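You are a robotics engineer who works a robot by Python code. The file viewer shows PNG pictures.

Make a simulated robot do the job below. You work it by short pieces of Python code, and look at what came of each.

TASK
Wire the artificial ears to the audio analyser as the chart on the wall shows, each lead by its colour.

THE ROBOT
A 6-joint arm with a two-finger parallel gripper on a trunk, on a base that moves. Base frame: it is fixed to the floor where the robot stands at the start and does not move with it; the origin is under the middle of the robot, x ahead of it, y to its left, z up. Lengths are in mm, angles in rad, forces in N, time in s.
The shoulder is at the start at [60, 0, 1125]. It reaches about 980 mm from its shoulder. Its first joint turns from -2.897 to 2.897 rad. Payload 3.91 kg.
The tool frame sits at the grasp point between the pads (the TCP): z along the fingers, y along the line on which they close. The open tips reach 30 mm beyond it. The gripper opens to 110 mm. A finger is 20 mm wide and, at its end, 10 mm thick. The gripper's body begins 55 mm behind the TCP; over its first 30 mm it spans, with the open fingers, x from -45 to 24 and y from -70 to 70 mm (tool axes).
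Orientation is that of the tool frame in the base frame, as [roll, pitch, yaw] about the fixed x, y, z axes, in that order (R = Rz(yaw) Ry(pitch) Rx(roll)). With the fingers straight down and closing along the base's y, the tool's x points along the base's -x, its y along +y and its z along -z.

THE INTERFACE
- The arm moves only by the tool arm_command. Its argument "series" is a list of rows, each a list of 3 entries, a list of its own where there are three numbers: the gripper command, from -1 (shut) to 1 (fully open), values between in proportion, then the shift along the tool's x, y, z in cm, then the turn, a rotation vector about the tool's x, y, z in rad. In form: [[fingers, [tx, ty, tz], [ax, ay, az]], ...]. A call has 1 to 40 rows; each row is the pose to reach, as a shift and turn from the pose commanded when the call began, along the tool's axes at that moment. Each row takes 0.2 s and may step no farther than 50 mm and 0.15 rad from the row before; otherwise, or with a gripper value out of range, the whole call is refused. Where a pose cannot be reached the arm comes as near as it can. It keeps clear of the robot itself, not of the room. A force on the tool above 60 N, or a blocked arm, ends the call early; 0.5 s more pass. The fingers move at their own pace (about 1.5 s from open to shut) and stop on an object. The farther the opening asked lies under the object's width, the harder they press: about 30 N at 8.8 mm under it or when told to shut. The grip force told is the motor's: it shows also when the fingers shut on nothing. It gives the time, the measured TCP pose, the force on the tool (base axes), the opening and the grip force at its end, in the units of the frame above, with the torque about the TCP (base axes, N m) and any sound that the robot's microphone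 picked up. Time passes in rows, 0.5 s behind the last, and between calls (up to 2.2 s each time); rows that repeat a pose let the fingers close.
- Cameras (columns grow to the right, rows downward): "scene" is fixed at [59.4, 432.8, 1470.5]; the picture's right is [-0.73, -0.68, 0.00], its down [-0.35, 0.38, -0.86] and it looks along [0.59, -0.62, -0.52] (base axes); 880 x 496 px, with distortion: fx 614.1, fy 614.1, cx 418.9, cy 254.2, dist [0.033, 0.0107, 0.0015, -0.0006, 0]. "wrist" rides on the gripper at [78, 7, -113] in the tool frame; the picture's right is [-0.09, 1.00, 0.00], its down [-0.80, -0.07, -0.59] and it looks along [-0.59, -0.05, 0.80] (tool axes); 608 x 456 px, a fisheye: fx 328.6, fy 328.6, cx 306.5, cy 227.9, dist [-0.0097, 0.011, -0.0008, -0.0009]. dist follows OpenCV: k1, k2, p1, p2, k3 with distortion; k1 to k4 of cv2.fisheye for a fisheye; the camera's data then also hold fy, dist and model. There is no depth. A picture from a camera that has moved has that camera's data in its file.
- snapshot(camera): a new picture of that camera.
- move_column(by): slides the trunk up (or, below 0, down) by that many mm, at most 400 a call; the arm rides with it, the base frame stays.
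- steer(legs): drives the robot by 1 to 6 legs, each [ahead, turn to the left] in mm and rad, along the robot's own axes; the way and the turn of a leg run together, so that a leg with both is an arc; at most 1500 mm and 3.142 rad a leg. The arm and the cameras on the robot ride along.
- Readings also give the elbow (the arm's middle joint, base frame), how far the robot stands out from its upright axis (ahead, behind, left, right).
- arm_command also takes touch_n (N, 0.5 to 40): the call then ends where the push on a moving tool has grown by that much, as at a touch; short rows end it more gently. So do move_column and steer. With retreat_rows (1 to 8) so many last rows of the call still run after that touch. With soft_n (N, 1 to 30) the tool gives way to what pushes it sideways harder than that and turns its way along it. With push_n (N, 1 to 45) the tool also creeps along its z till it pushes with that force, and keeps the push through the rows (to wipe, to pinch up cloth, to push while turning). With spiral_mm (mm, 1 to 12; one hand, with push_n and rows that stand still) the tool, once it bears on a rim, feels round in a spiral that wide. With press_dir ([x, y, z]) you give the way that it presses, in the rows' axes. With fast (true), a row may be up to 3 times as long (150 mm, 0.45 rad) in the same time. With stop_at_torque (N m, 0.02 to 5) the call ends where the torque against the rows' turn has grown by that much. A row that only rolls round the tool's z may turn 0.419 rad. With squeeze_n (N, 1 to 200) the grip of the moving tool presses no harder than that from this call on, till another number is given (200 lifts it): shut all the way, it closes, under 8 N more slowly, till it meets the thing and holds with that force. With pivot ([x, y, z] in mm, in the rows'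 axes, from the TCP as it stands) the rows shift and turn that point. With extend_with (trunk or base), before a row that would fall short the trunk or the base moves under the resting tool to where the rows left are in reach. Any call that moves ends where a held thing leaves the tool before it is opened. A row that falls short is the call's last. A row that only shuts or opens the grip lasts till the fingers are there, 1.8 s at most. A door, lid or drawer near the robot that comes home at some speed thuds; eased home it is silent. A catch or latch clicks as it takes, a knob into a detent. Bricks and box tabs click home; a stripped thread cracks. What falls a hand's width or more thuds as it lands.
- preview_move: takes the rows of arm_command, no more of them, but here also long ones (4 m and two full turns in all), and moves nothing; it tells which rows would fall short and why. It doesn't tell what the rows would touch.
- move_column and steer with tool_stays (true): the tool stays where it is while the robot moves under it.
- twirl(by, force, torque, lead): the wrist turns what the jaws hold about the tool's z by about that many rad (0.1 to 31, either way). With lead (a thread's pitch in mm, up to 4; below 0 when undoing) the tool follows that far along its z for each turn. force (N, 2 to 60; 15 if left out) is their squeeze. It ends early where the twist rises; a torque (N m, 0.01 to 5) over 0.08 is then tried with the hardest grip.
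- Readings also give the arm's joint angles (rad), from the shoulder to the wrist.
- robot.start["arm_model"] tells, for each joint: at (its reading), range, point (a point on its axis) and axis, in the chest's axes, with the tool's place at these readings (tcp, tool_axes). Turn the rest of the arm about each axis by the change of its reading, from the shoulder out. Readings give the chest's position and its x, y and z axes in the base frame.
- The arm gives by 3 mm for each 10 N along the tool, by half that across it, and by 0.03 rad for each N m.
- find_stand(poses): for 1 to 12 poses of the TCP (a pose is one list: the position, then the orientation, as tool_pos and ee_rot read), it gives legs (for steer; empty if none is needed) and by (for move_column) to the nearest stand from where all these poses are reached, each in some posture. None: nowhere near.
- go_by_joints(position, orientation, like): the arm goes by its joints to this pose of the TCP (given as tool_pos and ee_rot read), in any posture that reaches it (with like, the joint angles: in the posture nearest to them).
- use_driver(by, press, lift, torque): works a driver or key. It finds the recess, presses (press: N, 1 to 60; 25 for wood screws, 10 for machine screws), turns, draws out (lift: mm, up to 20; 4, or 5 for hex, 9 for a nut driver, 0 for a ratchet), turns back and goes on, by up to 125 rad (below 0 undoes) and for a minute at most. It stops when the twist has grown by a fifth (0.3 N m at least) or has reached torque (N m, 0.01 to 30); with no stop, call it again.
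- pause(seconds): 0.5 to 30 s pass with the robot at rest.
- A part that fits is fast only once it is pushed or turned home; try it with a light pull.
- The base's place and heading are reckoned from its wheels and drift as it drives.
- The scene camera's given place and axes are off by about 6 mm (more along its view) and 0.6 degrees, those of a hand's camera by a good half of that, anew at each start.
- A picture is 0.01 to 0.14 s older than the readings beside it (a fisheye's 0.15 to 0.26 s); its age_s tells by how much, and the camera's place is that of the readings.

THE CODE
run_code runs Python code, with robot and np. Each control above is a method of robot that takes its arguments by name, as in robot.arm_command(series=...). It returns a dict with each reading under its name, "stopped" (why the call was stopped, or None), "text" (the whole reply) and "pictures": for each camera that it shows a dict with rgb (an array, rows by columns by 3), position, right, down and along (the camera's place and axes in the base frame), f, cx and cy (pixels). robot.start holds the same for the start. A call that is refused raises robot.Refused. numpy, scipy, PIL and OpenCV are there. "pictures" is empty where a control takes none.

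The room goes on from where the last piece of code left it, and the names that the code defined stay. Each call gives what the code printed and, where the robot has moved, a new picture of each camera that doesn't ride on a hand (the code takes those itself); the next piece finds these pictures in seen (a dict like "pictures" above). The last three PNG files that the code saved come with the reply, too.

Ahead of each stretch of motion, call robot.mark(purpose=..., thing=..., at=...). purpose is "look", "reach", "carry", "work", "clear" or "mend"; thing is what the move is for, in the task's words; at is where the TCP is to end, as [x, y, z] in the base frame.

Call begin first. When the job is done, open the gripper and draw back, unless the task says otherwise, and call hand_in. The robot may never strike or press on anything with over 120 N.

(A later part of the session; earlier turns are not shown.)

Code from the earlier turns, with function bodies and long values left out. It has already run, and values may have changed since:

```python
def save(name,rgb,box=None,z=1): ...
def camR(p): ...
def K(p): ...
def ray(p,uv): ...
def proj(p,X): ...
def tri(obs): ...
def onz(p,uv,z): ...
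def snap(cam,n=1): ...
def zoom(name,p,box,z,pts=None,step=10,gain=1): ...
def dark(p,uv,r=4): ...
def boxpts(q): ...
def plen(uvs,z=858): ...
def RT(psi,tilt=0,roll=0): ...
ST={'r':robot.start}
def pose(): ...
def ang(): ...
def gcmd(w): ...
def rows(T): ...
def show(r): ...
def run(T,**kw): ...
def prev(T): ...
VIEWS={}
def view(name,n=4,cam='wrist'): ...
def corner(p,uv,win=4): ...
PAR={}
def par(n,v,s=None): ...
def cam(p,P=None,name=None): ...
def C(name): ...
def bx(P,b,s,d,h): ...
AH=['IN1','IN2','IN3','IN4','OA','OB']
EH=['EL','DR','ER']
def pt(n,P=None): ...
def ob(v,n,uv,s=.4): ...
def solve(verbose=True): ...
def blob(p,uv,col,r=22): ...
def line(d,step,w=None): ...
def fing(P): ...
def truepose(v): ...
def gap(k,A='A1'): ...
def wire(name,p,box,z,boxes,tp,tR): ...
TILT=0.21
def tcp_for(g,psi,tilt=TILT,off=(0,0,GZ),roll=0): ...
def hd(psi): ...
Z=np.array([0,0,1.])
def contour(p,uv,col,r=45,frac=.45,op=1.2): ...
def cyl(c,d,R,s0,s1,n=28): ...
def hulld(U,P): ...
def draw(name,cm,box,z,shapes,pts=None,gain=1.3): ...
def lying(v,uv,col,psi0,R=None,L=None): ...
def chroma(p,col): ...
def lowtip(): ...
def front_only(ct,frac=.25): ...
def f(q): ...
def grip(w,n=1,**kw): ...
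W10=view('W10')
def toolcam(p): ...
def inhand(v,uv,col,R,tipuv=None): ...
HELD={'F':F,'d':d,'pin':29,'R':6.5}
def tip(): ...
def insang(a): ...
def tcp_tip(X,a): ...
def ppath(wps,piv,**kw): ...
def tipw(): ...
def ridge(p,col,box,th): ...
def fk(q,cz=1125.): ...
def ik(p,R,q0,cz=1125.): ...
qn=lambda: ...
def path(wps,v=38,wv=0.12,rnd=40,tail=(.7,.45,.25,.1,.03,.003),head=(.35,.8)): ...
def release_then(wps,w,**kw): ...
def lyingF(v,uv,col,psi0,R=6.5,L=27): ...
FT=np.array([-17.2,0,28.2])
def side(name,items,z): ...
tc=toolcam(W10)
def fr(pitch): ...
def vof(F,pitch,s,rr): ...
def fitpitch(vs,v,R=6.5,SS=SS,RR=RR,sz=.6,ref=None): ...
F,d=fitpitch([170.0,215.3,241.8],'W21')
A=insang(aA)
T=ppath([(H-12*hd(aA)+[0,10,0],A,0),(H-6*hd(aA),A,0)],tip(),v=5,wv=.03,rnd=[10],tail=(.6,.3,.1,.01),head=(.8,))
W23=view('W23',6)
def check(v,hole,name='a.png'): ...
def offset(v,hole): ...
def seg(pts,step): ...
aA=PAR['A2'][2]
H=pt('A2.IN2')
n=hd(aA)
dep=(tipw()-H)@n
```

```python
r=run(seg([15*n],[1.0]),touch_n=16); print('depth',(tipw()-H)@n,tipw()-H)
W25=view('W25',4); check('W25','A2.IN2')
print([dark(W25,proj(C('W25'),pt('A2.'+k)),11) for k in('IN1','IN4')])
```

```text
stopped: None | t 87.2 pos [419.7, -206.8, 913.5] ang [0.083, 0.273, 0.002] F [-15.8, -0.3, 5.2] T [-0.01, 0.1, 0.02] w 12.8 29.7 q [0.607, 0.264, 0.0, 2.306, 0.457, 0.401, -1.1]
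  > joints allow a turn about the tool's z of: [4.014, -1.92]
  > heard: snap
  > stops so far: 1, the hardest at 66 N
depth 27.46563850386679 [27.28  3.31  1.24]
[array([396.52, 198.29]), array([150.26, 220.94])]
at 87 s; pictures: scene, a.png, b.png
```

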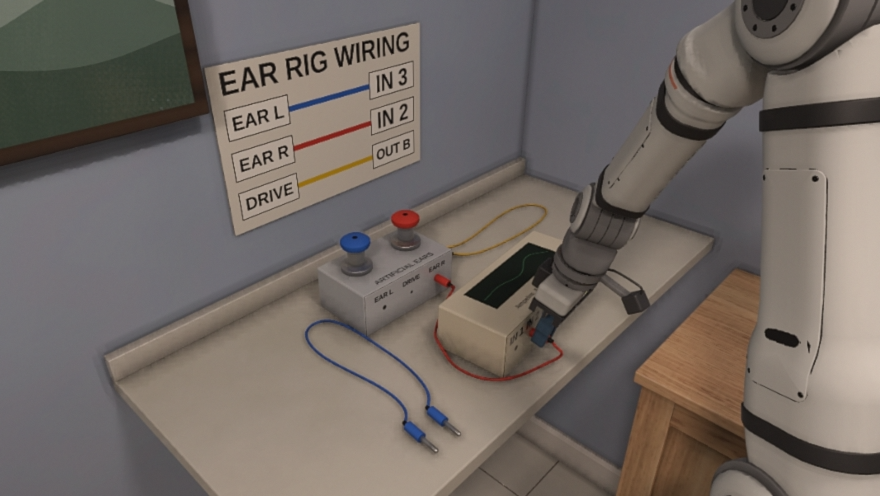

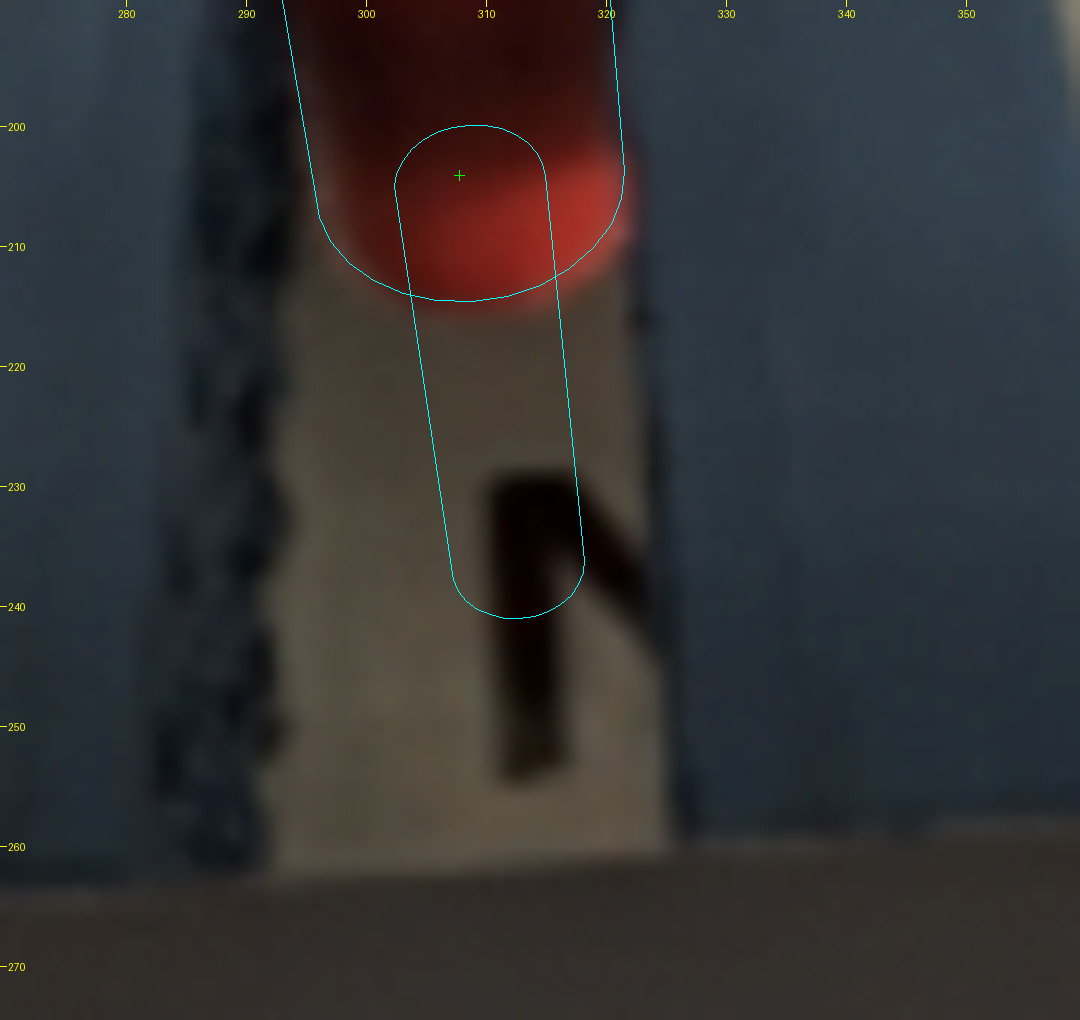

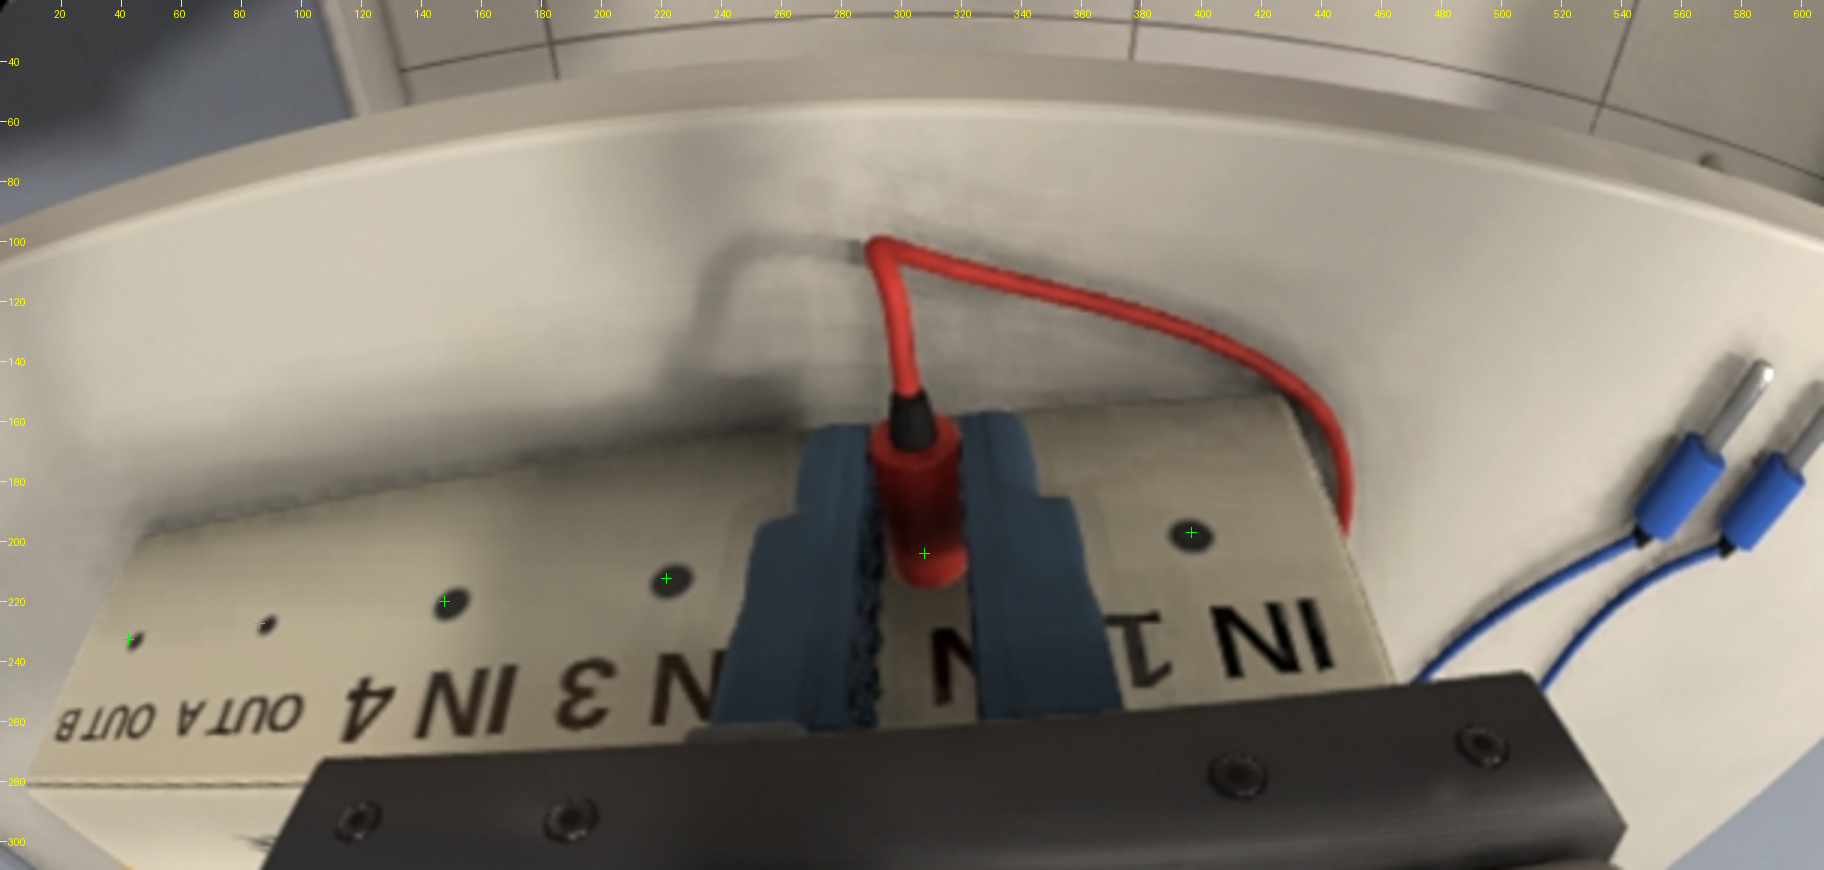

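```python
pa=pose()[0]
r=run(line(-8*n+.8*Z,2.7)); moved=(pose()[0]-pa)@n; pull=np.array(r['wrist_force'])@n; print('moved',moved,'pull',pull)
W26=view('W26',3); print([dark(W26,proj(C('W26'),pt('A2.'+k)),11) for k in('IN1','IN4')])
Fb=np.r_[pt('b1')[:2],PAR['zt'][0]+6.5]+13.7*hd(3.05); psi=2.93
cb=Fb-17*hd(3.05); tgt=cb+17*hd(psi)-RT(psi,TILT)@FT; print(tgt)
p0,_=pose(); a0=ang(); ST['w']=26
wps=[(p0+[-12,0,65],(a0[0]+.1,.24),26),((435,-110,985),(1.4,.15),28),((462,-12,960),(2.75,TILT),30),(tgt+30*Z,(psi,TILT),30)]
T=path(wps,v=36,wv=.142,rnd=[30,80,30],head=(.25,.6),tail=(.7,.45,.25,.08,.005)); prev(T); ST['w']=0
q=qn()
for t in T[::3].tolist()+[T[-1]]:
    q,e=ik(np.array(t[:3]),RT(*t[3:6]),q,1025.5); print(np.round(t[:5],2),q,round(e,1))
```

```text
stopped: None | t 88.0 pos [419.5, -206.8, 913.3] ang [0.088, 0.278, -0.003] F [3.7, 0.5, 2.0] T [0.04, -0.11, 0.04] w 12.8 30.4 q [0.613, 0.257, 0.0, 2.314, 0.478, 0.396, -1.126]
  > joints allow a turn about the tool's z of: [4.189, -1.745]
  > stops so far: 1, the hardest at 66 N
moved -0.1991486507900691 pull 3.730335211343045
[array([396.54, 198.29]), array([150.29, 220.8 ])]
[465.2   -9.24 882.43]
26 rows: every row is in reach
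[ 417.9  -206.8   921.97    0.1     0.27] [ 0.61  0.24  2.31  0.44  0.42 -1.1 ] 0.0
[ 411.57 -192.48  979.29    0.37    0.23] [ 0.6   0.13  2.24  0.3   0.66 -1.19] 0.0
[ 421.   -159.27  981.59    0.78    0.2 ] [ 0.51  0.14  2.21  0.28  0.75 -1.49] 0.0
[ 430.42 -126.11  983.64    1.2     0.17] [ 0.41  0.15  2.18  0.23  0.82 -1.77] 0.0
[439.3  -94.37 980.8    1.62   0.16] [ 0.32  0.18  2.16  0.2   0.87 -2.07] 0.0
[447.66 -64.05 973.28   2.03   0.18] [ 0.23  0.22  2.13  0.17  0.92 -2.38] 0.0
[456.   -33.79 965.56   2.45   0.2 ] [ 0.14  0.27  2.09  0.13  0.96 -2.67] 0.0
[463.33 -10.9  939.96   2.83   0.21] [ 0.05  0.34  2.07  0.07  0.94 -2.92] 0.0
[465.19  -9.25 912.61   2.93   0.21] [ 0.04  0.39  2.08  0.05  0.87 -3.  ] 0.0
[465.2   -9.24 912.43   2.93   0.21] [ 0.04  0.39  2.08  0.05  0.87 -3.  ] 0.0
at 88 s; pictures: scene
```

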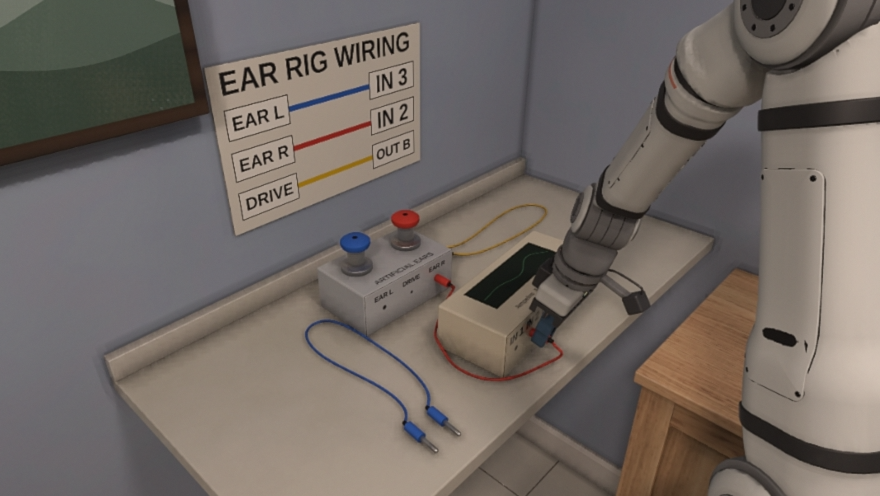

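```python
psi=2.90; tgt=cb+17*hd(psi)-RT(psi,TILT)@FT
wps=[(p0+[-12,0,65],(a0[0]+.08,.24),26),((435,-110,985),(1.4,.15),28),((462,-12,960),(2.72,TILT),30),(tgt+28*Z,(psi,TILT),30)]
robot.mark(purpose='reach',thing='blue lead, first plug',at=tgt.round(1).tolist())
r=release_then(wps,26,v=36,wv=.142,rnd=[30,80,30],head=(.25,.6),tail=(.7,.45,.25,.08,.005))
W27=view('W27'); S27=view('S27',4,'scene')
zoom('a.png',W27,(100,0,508,290),4,step=20,gain=1.3,pts=proj(C('W27'),[pt('b1'),pt('b2')]))
```

```text
27 rows
stopped: None | t 94.5 pos [464.2, -12.0, 911.3] ang [2.9, 0.213, -0.003] F [0.0, -0.8, 0.3] T [-0.01, 0.0, -0.04] w 30.0 0.1 q [0.051, 0.394, 0.0, 2.082, 0.058, 0.874, -2.991]
  > joints allow a turn about the tool's z of: [5.934, 0.0]
  > stops so far: 1, the hardest at 66 N
at 95 s; pictures: scene, a.png
```

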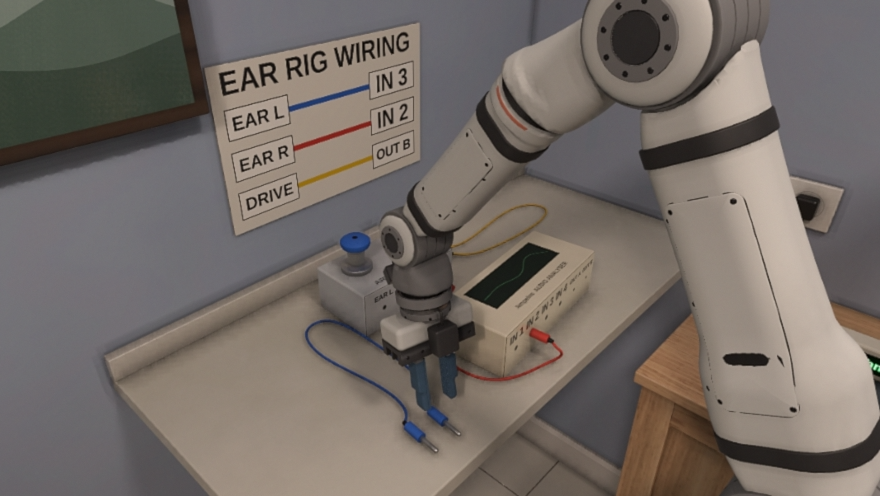

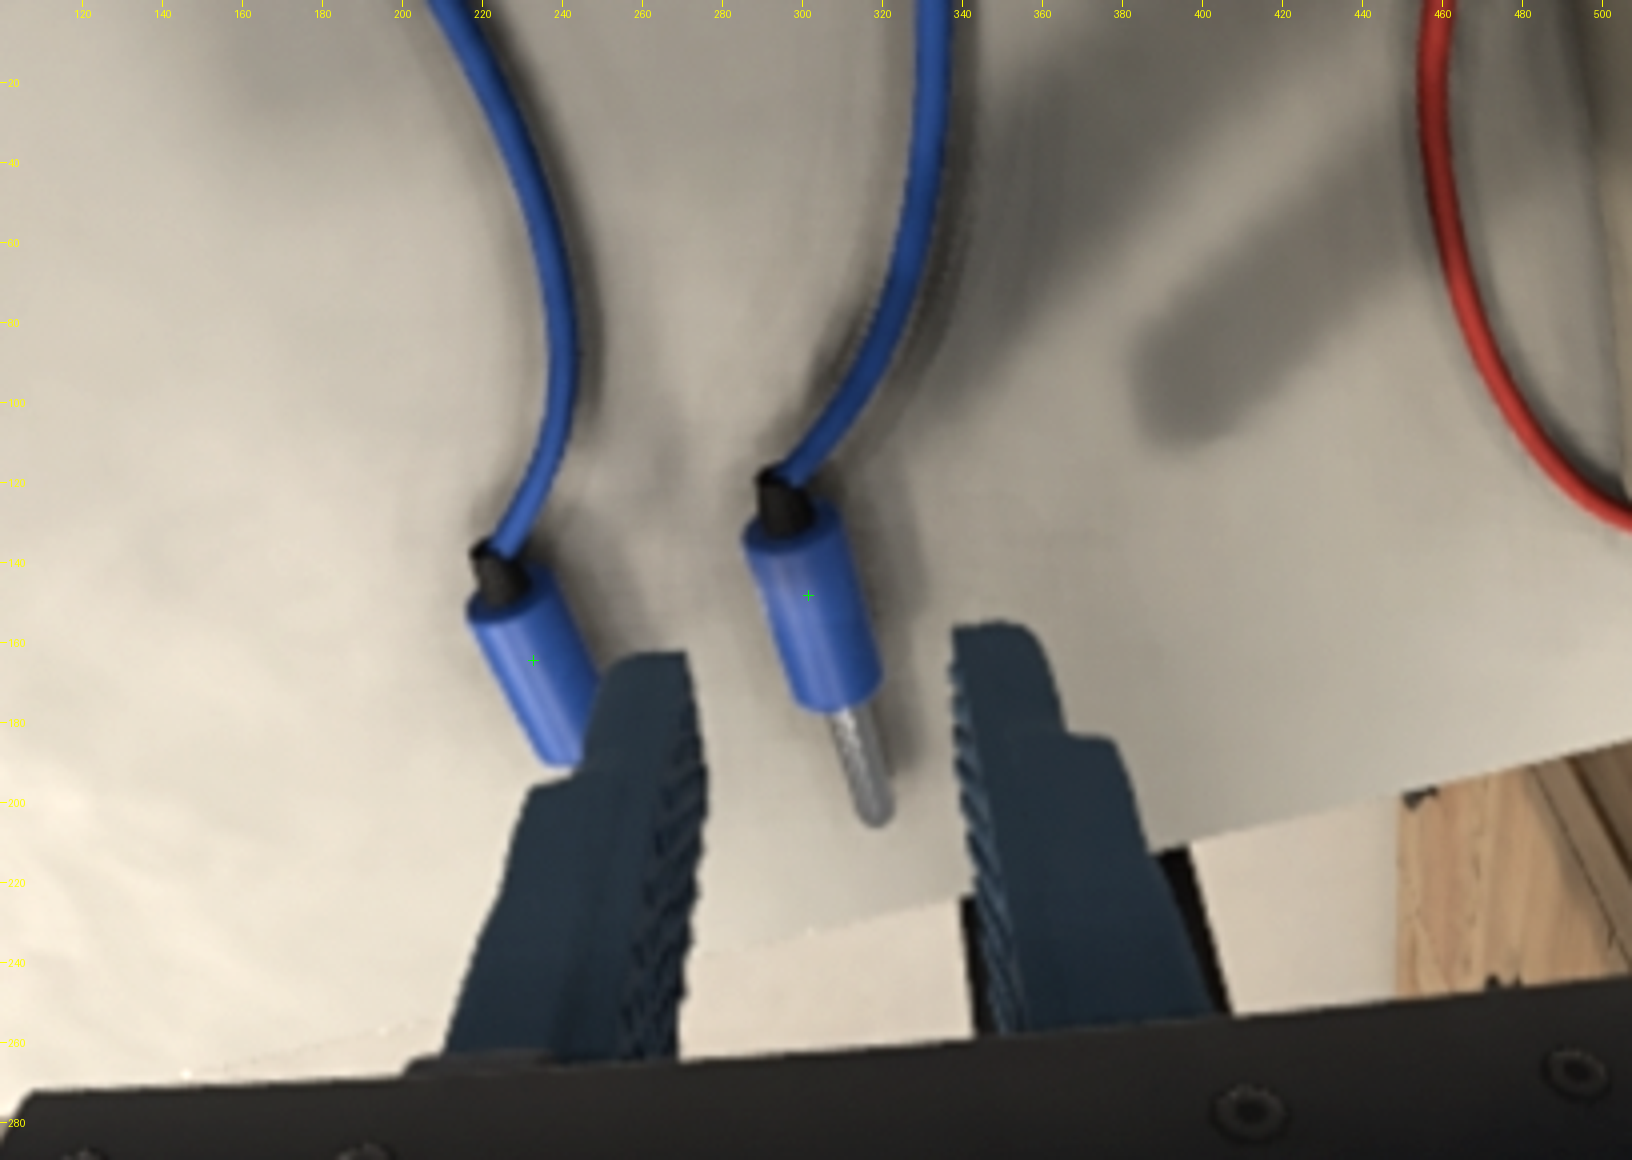

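```python
def chroma(p,col):
    a=p['rgb'].astype(float); s=a.sum(2)+60
    return 300*{'r':a[...,0]-(a[...,1]+a[...,2])/2,'b':a[...,2]-a[...,1],'y':(a[...,0]+a[...,1])/2-a[...,2]}[col]/s
Fw,ps=lyingF('W27',(303,153),'b',3.05)
psi=2.89; tgt=Fw-17*hd(ps)+17*hd(psi)-RT(psi,TILT)@FT; print(tgt)
r=run(path([(tgt+14*Z,(psi,TILT),28),(tgt,(psi,TILT),24)],v=5,wv=.03,rnd=8,tail=(.6,.3,.1),head=(.6,)),touch_n=3)
print(lowtip())
if abs(pose()[0][2]-tgt[2])<2.5:
    r=grip(0,2)
W28=view('W28',6)
side('a.png',[(W10,(280,140,335,255)),(W28,(280,140,335,255))],10)
```

```text
front [440.42  -6.48] psi 3.035 R 6.93 rms 0.16
[462.85  -9.71 882.43]
stopped: None | t 96.8 pos [462.1, -7.9, 883.2] ang [2.891, 0.204, -0.005] F [0.6, -0.5, -0.7] T [0.03, 0.02, 0.01] w 23.8 0.0 q [0.044, 0.443, 0.0, 2.112, 0.066, 0.787, -2.986]
  > joints allow a turn about the tool's z of: [5.934, 0.0]
  > stops so far: 1, the hardest at 66 N
851.74298887231
stopped: None | t 97.6 pos [462.1, -8.1, 883.0] ang [2.891, 0.204, -0.005] F [-0.2, -0.4, -0.2] T [0.0, 0.01, -0.01] w 12.5 29.8 q [0.044, 0.443, 0.0, 2.11, 0.066, 0.787, -2.986]
  > mean force: [-0.32, 0.08, 0.44]
  > joints allow a turn about the tool's z of: [5.934, 0.0]
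  > stops so far: 1, the hardest at 66 N
at 98 s; pictures: scene, t.png, a.png
```

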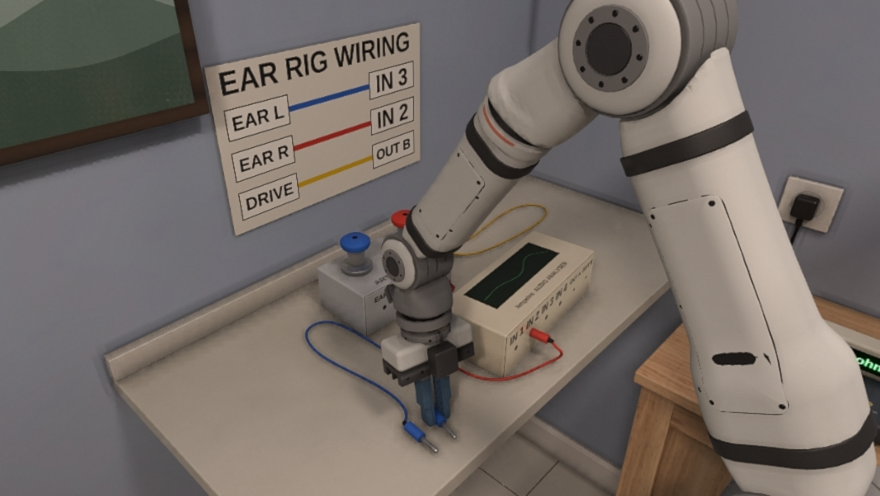

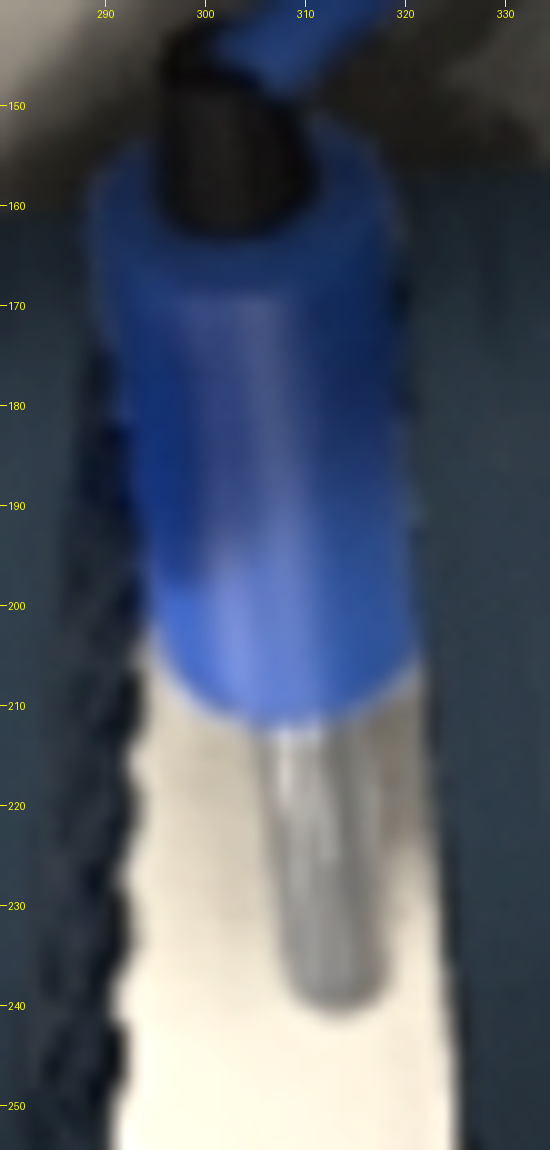

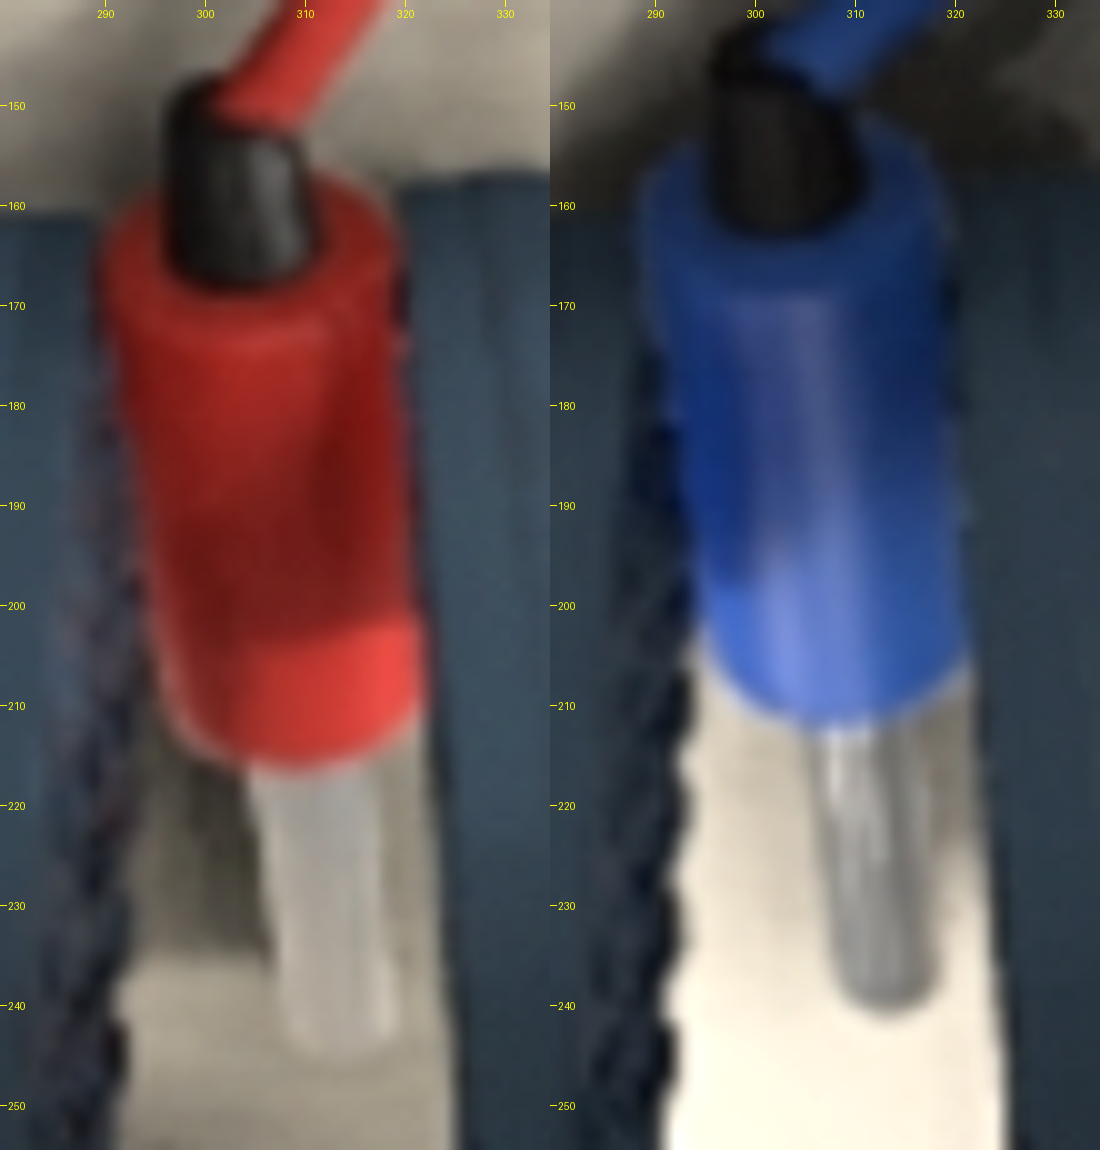

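```python
F,d=fitpitch([163.5,212.4,241.5],'W28'); print(proj(tc,F+28*d))
d=d+np.array([0,.012,0]); d/=np.linalg.norm(d); F[1]=.45; print(proj(tc,F+28*d))
HELD.update(F=F,d=d); aA=PAR['A2'][2]; A=insang(aA); H=pt('A2.IN3'); pre=tcp_tip(H-8*hd(aA)+1.0*Z,aA); print(A,H,pre)
p0,_=pose()
wps=[(p0+[-2,0,55],(2.8,.2),0),((410,-75,968),(1.55,.15),0),((385,-200,965),(.4,.2),0),(pre+[-3,2,35],A,0),(pre,A,0)]
T=path(wps,v=30,wv=.142,rnd=[30,60,40,20],head=(.3,.7),tail=(.7,.45,.25,.1,.03,.003)); prev(T)
def jcheck(T,st=2):
    q=qn()
    for t in T[::st].tolist()+[T[-1]]:
        q,e=ik(np.array(t[:3]),RT(*t[3:6]),q,ST['r']['chest position'][2]); print(np.round(t[:5],2),q,round(e,1))
jcheck(T)
```

```text
[-13.973, 27.548, 0.223] [ 0.99 -1.88  0.79  0.7 ] [0.464, 0.679, 0.007]
[312.55 237.01]
[313.23 236.96]
(np.float64(0.0803019244076544), np.float64(0.2229929905455271)) [ 447.74 -251.08  889.83] [ 391.27 -256.52  914.61]
28 rows: every row is in reach
[461.79  -8.1  891.63   2.88   0.2 ] [ 0.04  0.42  2.11  0.07  0.81 -2.97] 0.0
[457.52 -11.68 936.81   2.74   0.2 ] [ 0.06  0.33  2.1   0.08  0.91 -2.86] 0.0
[446.7  -25.99 946.02   2.47   0.19] [ 0.12  0.28  2.14  0.13  0.89 -2.67] 0.0
[435.79 -40.56 952.56   2.19   0.18] [ 0.17  0.23  2.18  0.16  0.86 -2.48] 0.0
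[424.89 -55.12 959.09   1.92   0.16] [ 0.23  0.18  2.22  0.19  0.83 -2.28] 0.0
[414.54 -71.38 964.81   1.65   0.16] [ 0.28  0.14  2.26  0.2   0.81 -2.08] 0.0
[406.44 -94.43 967.25   1.38   0.16] [ 0.36  0.12  2.28  0.22  0.78 -1.89] 0.0
[ 400.32 -123.4   966.84    1.1     0.17] [ 0.44  0.11  2.29  0.25  0.75 -1.73] 0.0
[ 394.4  -152.98  966.13    0.83    0.18] [ 0.53  0.11  2.3   0.27  0.71 -1.57] 0.0
[ 388.52 -182.62  965.37    0.56    0.19] [ 0.6   0.12  2.3   0.29  0.67 -1.38] 0.0
[ 386.29 -219.29  959.43    0.29    0.21] [ 0.68  0.15  2.28  0.3   0.62 -1.21] 0.0
[ 389.22 -254.56  938.37    0.08    0.22] [ 0.74  0.22  2.25  0.32  0.53 -1.09] 0.0
[ 390.95 -256.3   918.41    0.08    0.22] [ 0.74  0.27  2.26  0.36  0.48 -1.12] 0.0
[ 391.27 -256.52  914.69    0.08    0.22] [ 0.74  0.28  2.26  0.36  0.47 -1.13] 0.0
[ 391.27 -256.52  914.61    0.08    0.22] [ 0.74  0.28  2.26  0.36  0.47 -1.13] 0.0
at 98 s; pictures: scene
```

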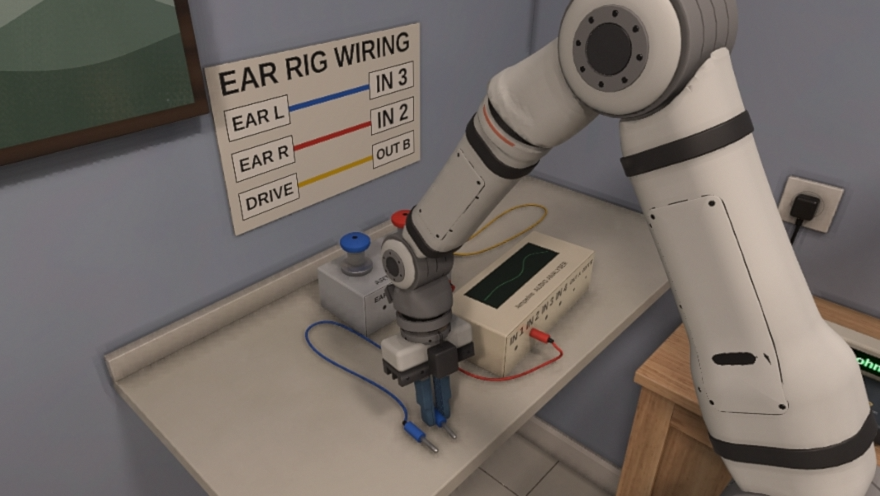

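```python
wps=[(p0+[-2,0,55],(2.8,.2),0),((405,-75,968),(1.55,.15),0),((377,-205,965),(.4,.2),0),(pre+[-10,1,33],A,0),(pre,A,0)]
T=path(wps,v=30,wv=.142,rnd=[30,60,40,20],head=(.3,.7),tail=(.7,.45,.3,.18,.08,.02,.002))
robot.mark(purpose='carry',thing='blue lead, first plug, to IN 3',at=pre.round(1).tolist())
r=run(T); print(tipw()-H)
W29=view('W29',6); S29=view('S29',6,'scene'); check('W29','A2.IN3')
```

```text
stopped: None | t 103.3 pos [391.6, -257.5, 914.0] ang [0.085, 0.22, -0.005] F [0.5, 1.1, -0.7] T [0.0, -0.01, 0.01] w 12.5 29.6 q [0.737, 0.281, 0.0, 2.262, 0.351, 0.469, -1.124]
  > joints allow a turn about the tool's z of: [4.014, -1.92]
  > stops so far: 1, the hardest at 66 N
[-7.72 -1.67  0.25]
at 103 s; pictures: scene, a.png, b.png
```

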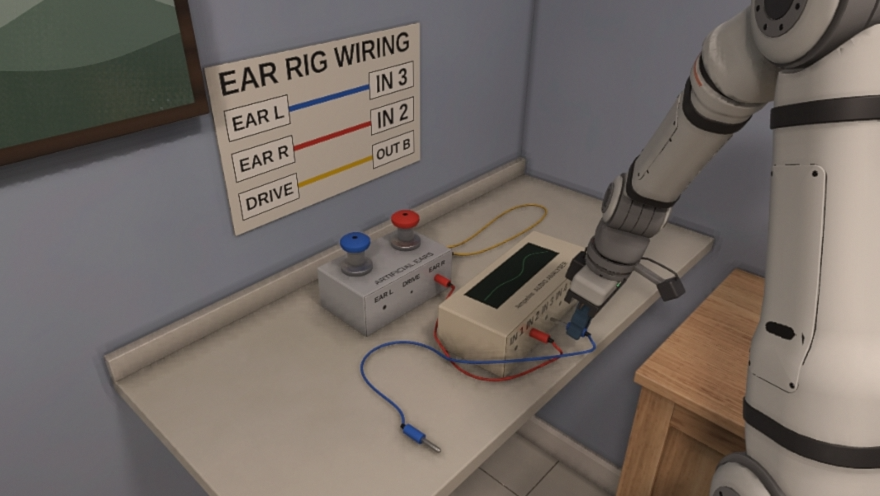

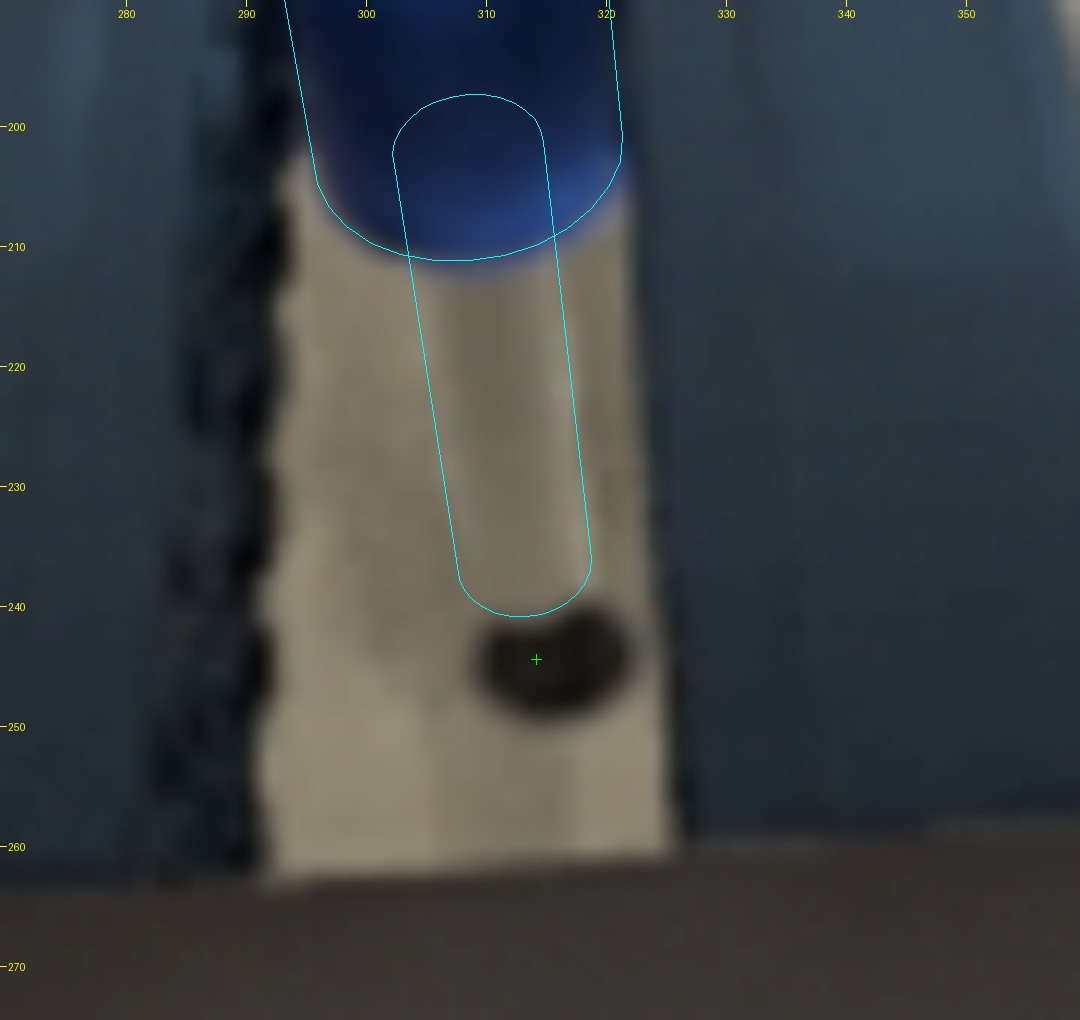

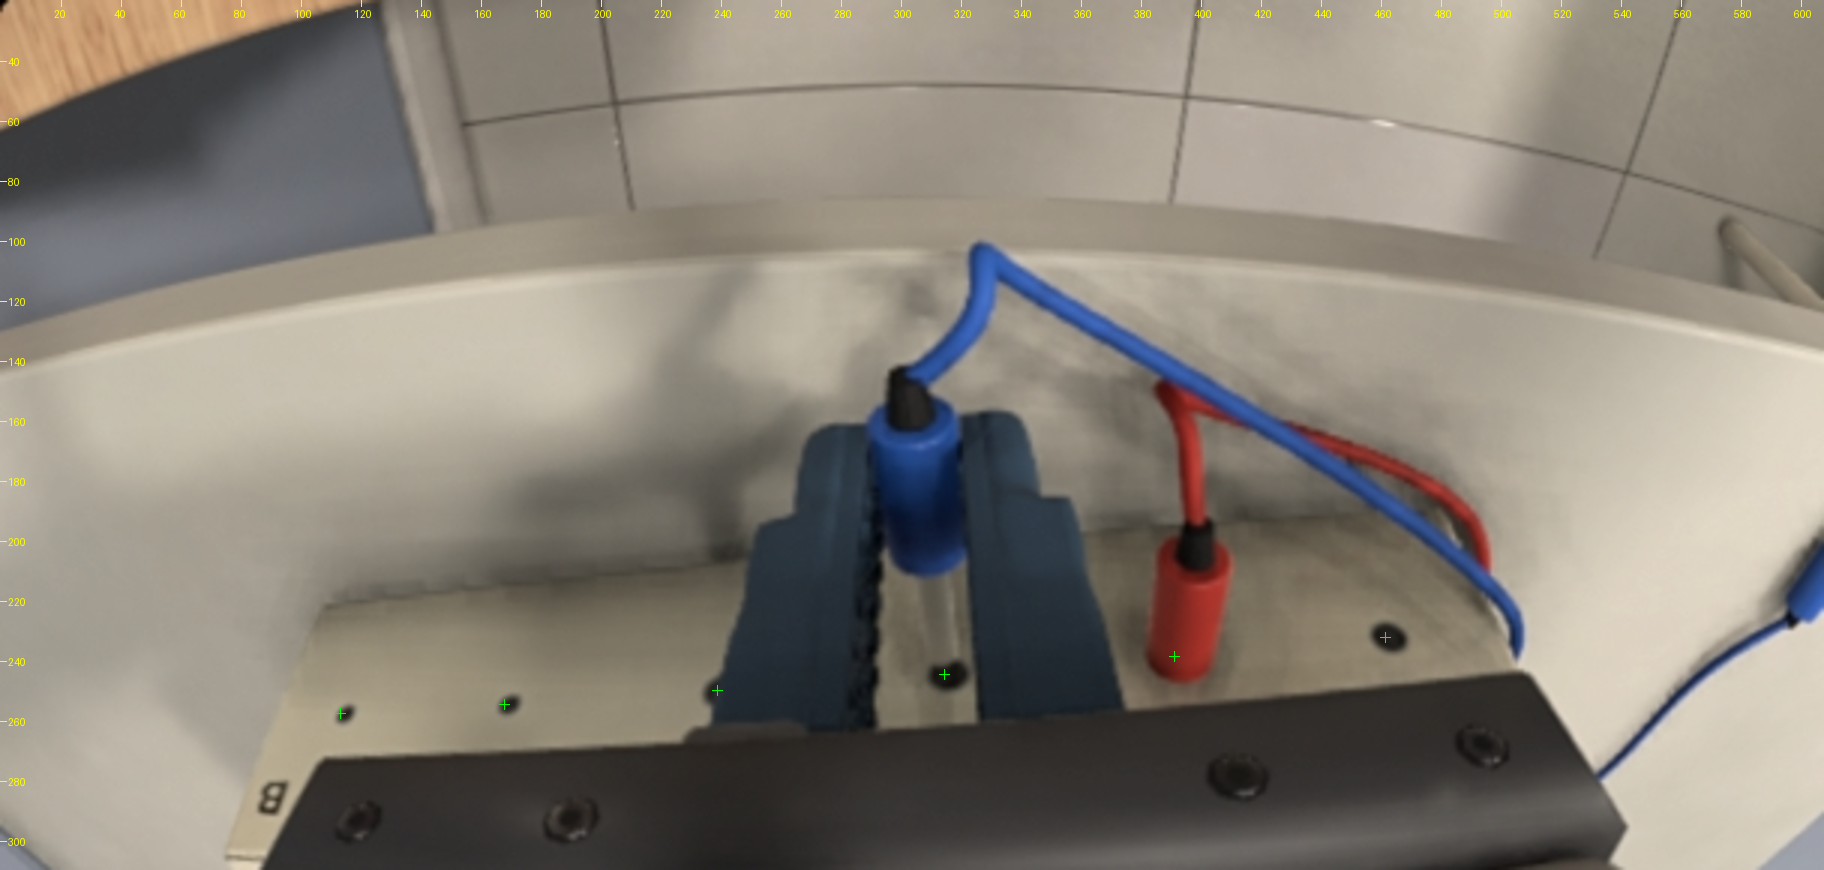

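```python
for k,rr in [('IN1',9),('OA',6),('OB',5)]: ob('W29','A2.'+k,dark(W29,proj(C('W29'),pt('A2.'+k))+[1,0],rr),.25)
ob('W29','A2.IN3',(315.6,244.3),.35); par('v_W29',np.zeros(6),[.8]*3+[.002]*3); solve(False)
o=offset('W29','A2.IN3'); print(o,PAR['A2'].tolist())
def insert(o,a,dz=0,full=28.3,extra=5.8,t1=6,t2=18):
    n=hd(a); lat=o[1]*hd(a+np.pi/2)+(o[2]+dz)*Z; pa=pose()[0]
    r=run(seg([max(o[0]-4,1)*n+lat,(o[0]+7)*n+lat],[2,1.6]),touch_n=t1); dep=(pose()[0]-pa)@n-o[0]; print('depth',dep)
    if dep>3.5:
        r=run(seg([(full-12-dep)*n,(full-dep+extra)*n] if full-12-dep>1 else [(full-dep+extra)*n],[2,1.2] if full-12-dep>1 else [1.0]),touch_n=t2); dep=(pose()[0]-pa)@n-o[0]; print('depth',dep)
    return r
aA=PAR['A2'][2]; H=pt('A2.IN3'); n=hd(aA)
robot.mark(purpose='work',thing='blue plug into IN 3',at=tcp_tip(H+29*n,aA).round(1).tolist())
r=insert(o,aA,dz=.8)
W30=view('W30',4); check('W30','A2.IN3')
```

```text
cost 36.112751773874805 n 106
[ 8.17  0.74 -1.14] [436.5888142121474, -131.12114997739874, 0.0932725144498766]
stopped: None | t 105.7 pos [406.3, -255.2, 914.7] ang [0.085, 0.22, -0.005] F [0.2, 0.3, 0.6] T [0.04, -0.03, 0.01] w 12.5 29.7 q [0.707, 0.298, 0.0, 2.232, 0.337, 0.475, -1.084]
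  > joints allow a turn about the tool's z of: [4.014, -1.92]
  > stops so far: 1, the hardest at 66 N
depth 6.677574516375628
stopped: None | t 110.0 pos [427.2, -252.8, 914.7] ang [0.083, 0.21, 0.001] F [-17.3, -2.7, 3.6] T [-0.07, 0.25, 0.01] w 12.5 30.3 q [0.665, 0.332, 0.0, 2.178, 0.302, 0.497, -1.004]
  > joints allow a turn about the tool's z of: [4.014, -1.92]
  > heard: snap
  > stops so far: 1, the hardest at 66 N
depth 27.710257491006676
at 110 s; pictures: scene, a.png, b.png
```

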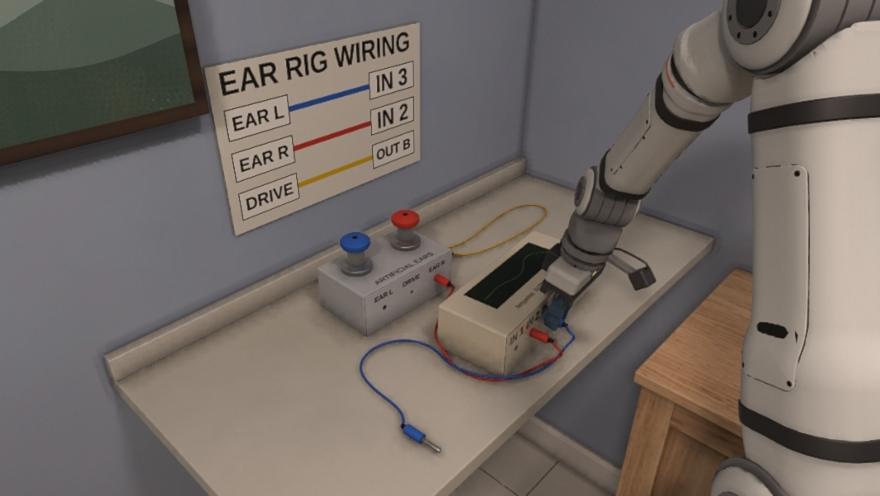

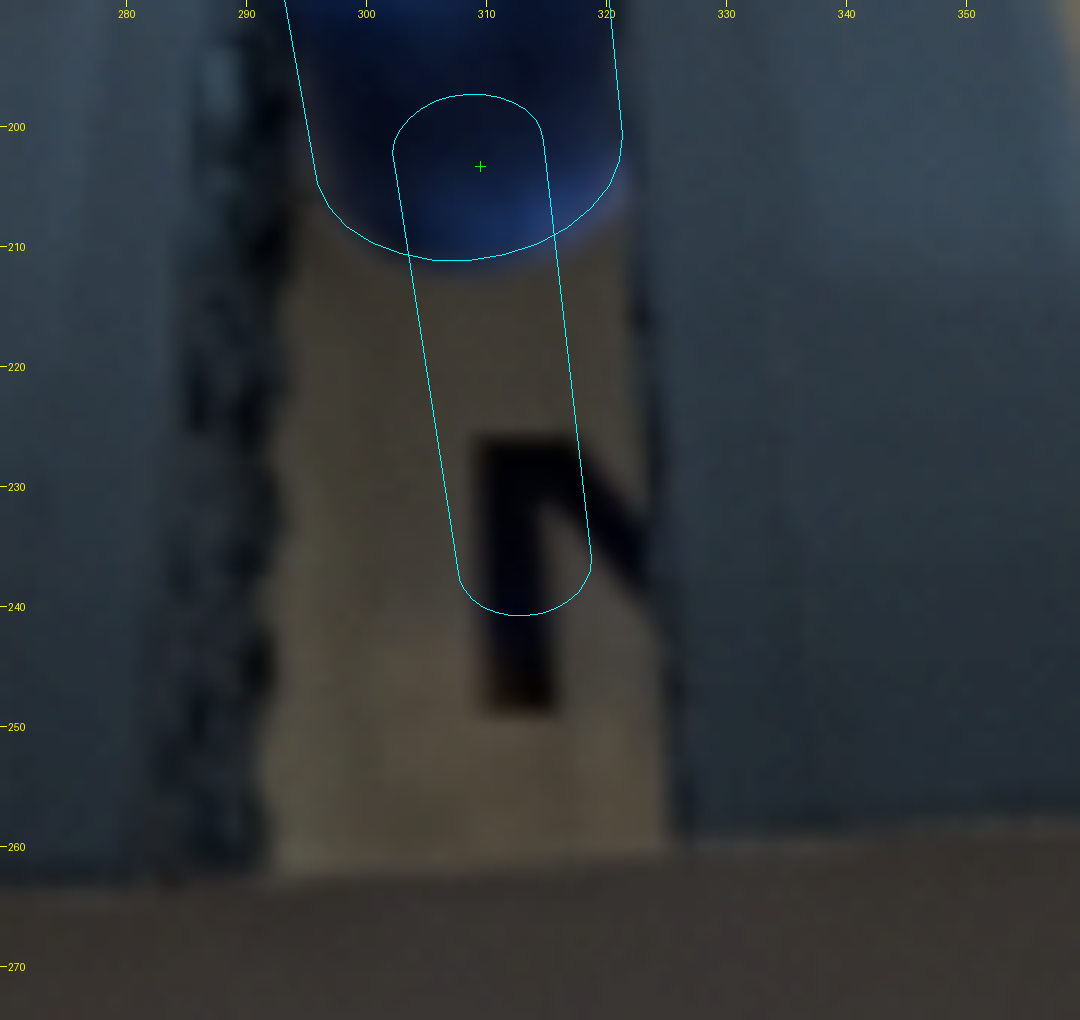

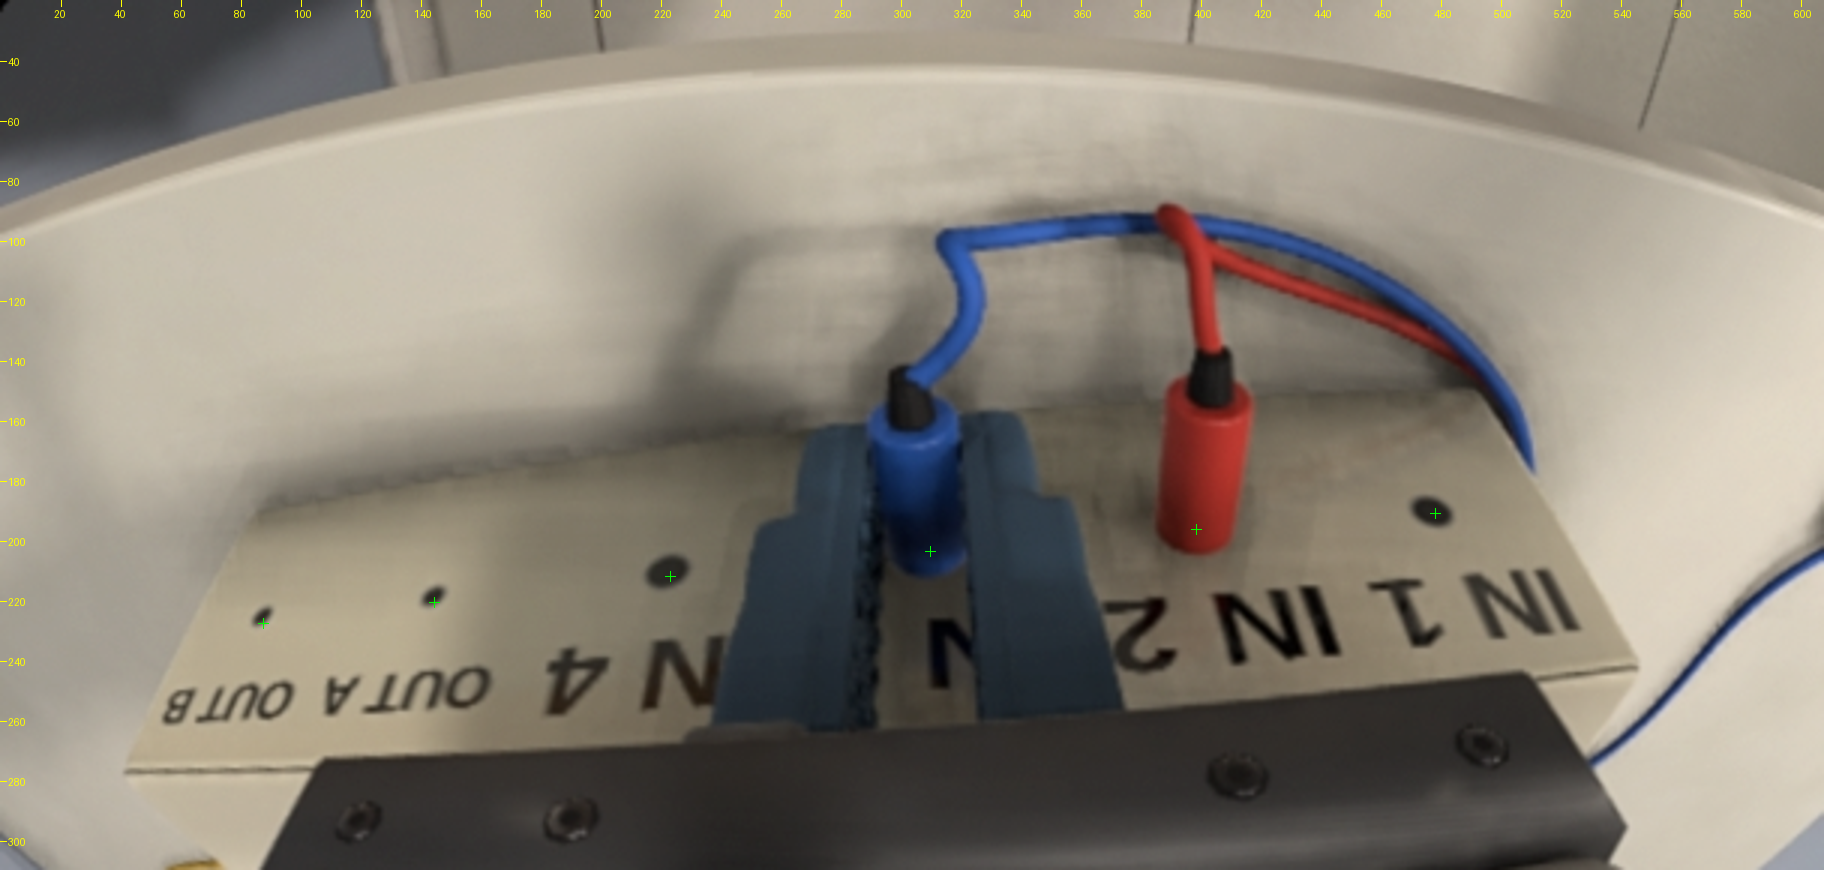

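```python
def tug(a,dist=8.5,dz=.5,dy=0):
    n=hd(a); pa=pose()[0]; r=run(line(-dist*n+dz*Z+dy*hd(a+np.pi/2),2.9)); print('moved',(pose()[0]-pa)@n,'pull',np.array(r['wrist_force'])@n); return r
r=tug(aA,dy=-.3)
W31=view('W31',3); print([[dark(VIEWS[v],proj(C(v),pt('A2.'+k)),11) for k in('IN1','IN4')] for v in('W30','W31')])
S31=view('S31',6,'scene'); c,ps,_,_=lying('S31',(413,432),'b',2.95)
draw('a.png',C('S31'),(390,405,460,465),12,[cyl(c,hd(ps),6.5,-13.7,13.7),cyl(c,hd(ps),3.17,13.7,42)])
```

```text
stopped: None | t 110.8 pos [427.0, -253.0, 914.5] ang [0.084, 0.217, -0.001] F [1.6, 1.4, 0.4] T [0.04, 0.03, 0.04] w 12.5 29.4 q [0.674, 0.326, 0.0, 2.183, 0.323, 0.494, -1.031]
  > joints allow a turn about the tool's z of: [4.014, -1.92]
  > stops so far: 1, the hardest at 66 N
moved -0.21775812070156042 pull 1.7234374992484387
[[array([476.72, 190.06]), array([222.16, 210.07])], [array([476.37, 189.6 ]), array([222.09, 210.35])]]
centre [457.27  36.2  858.63] psi 3.181 R 6.64 L 27.86 rms 0.42
at 111 s; pictures: scene, a.png
```

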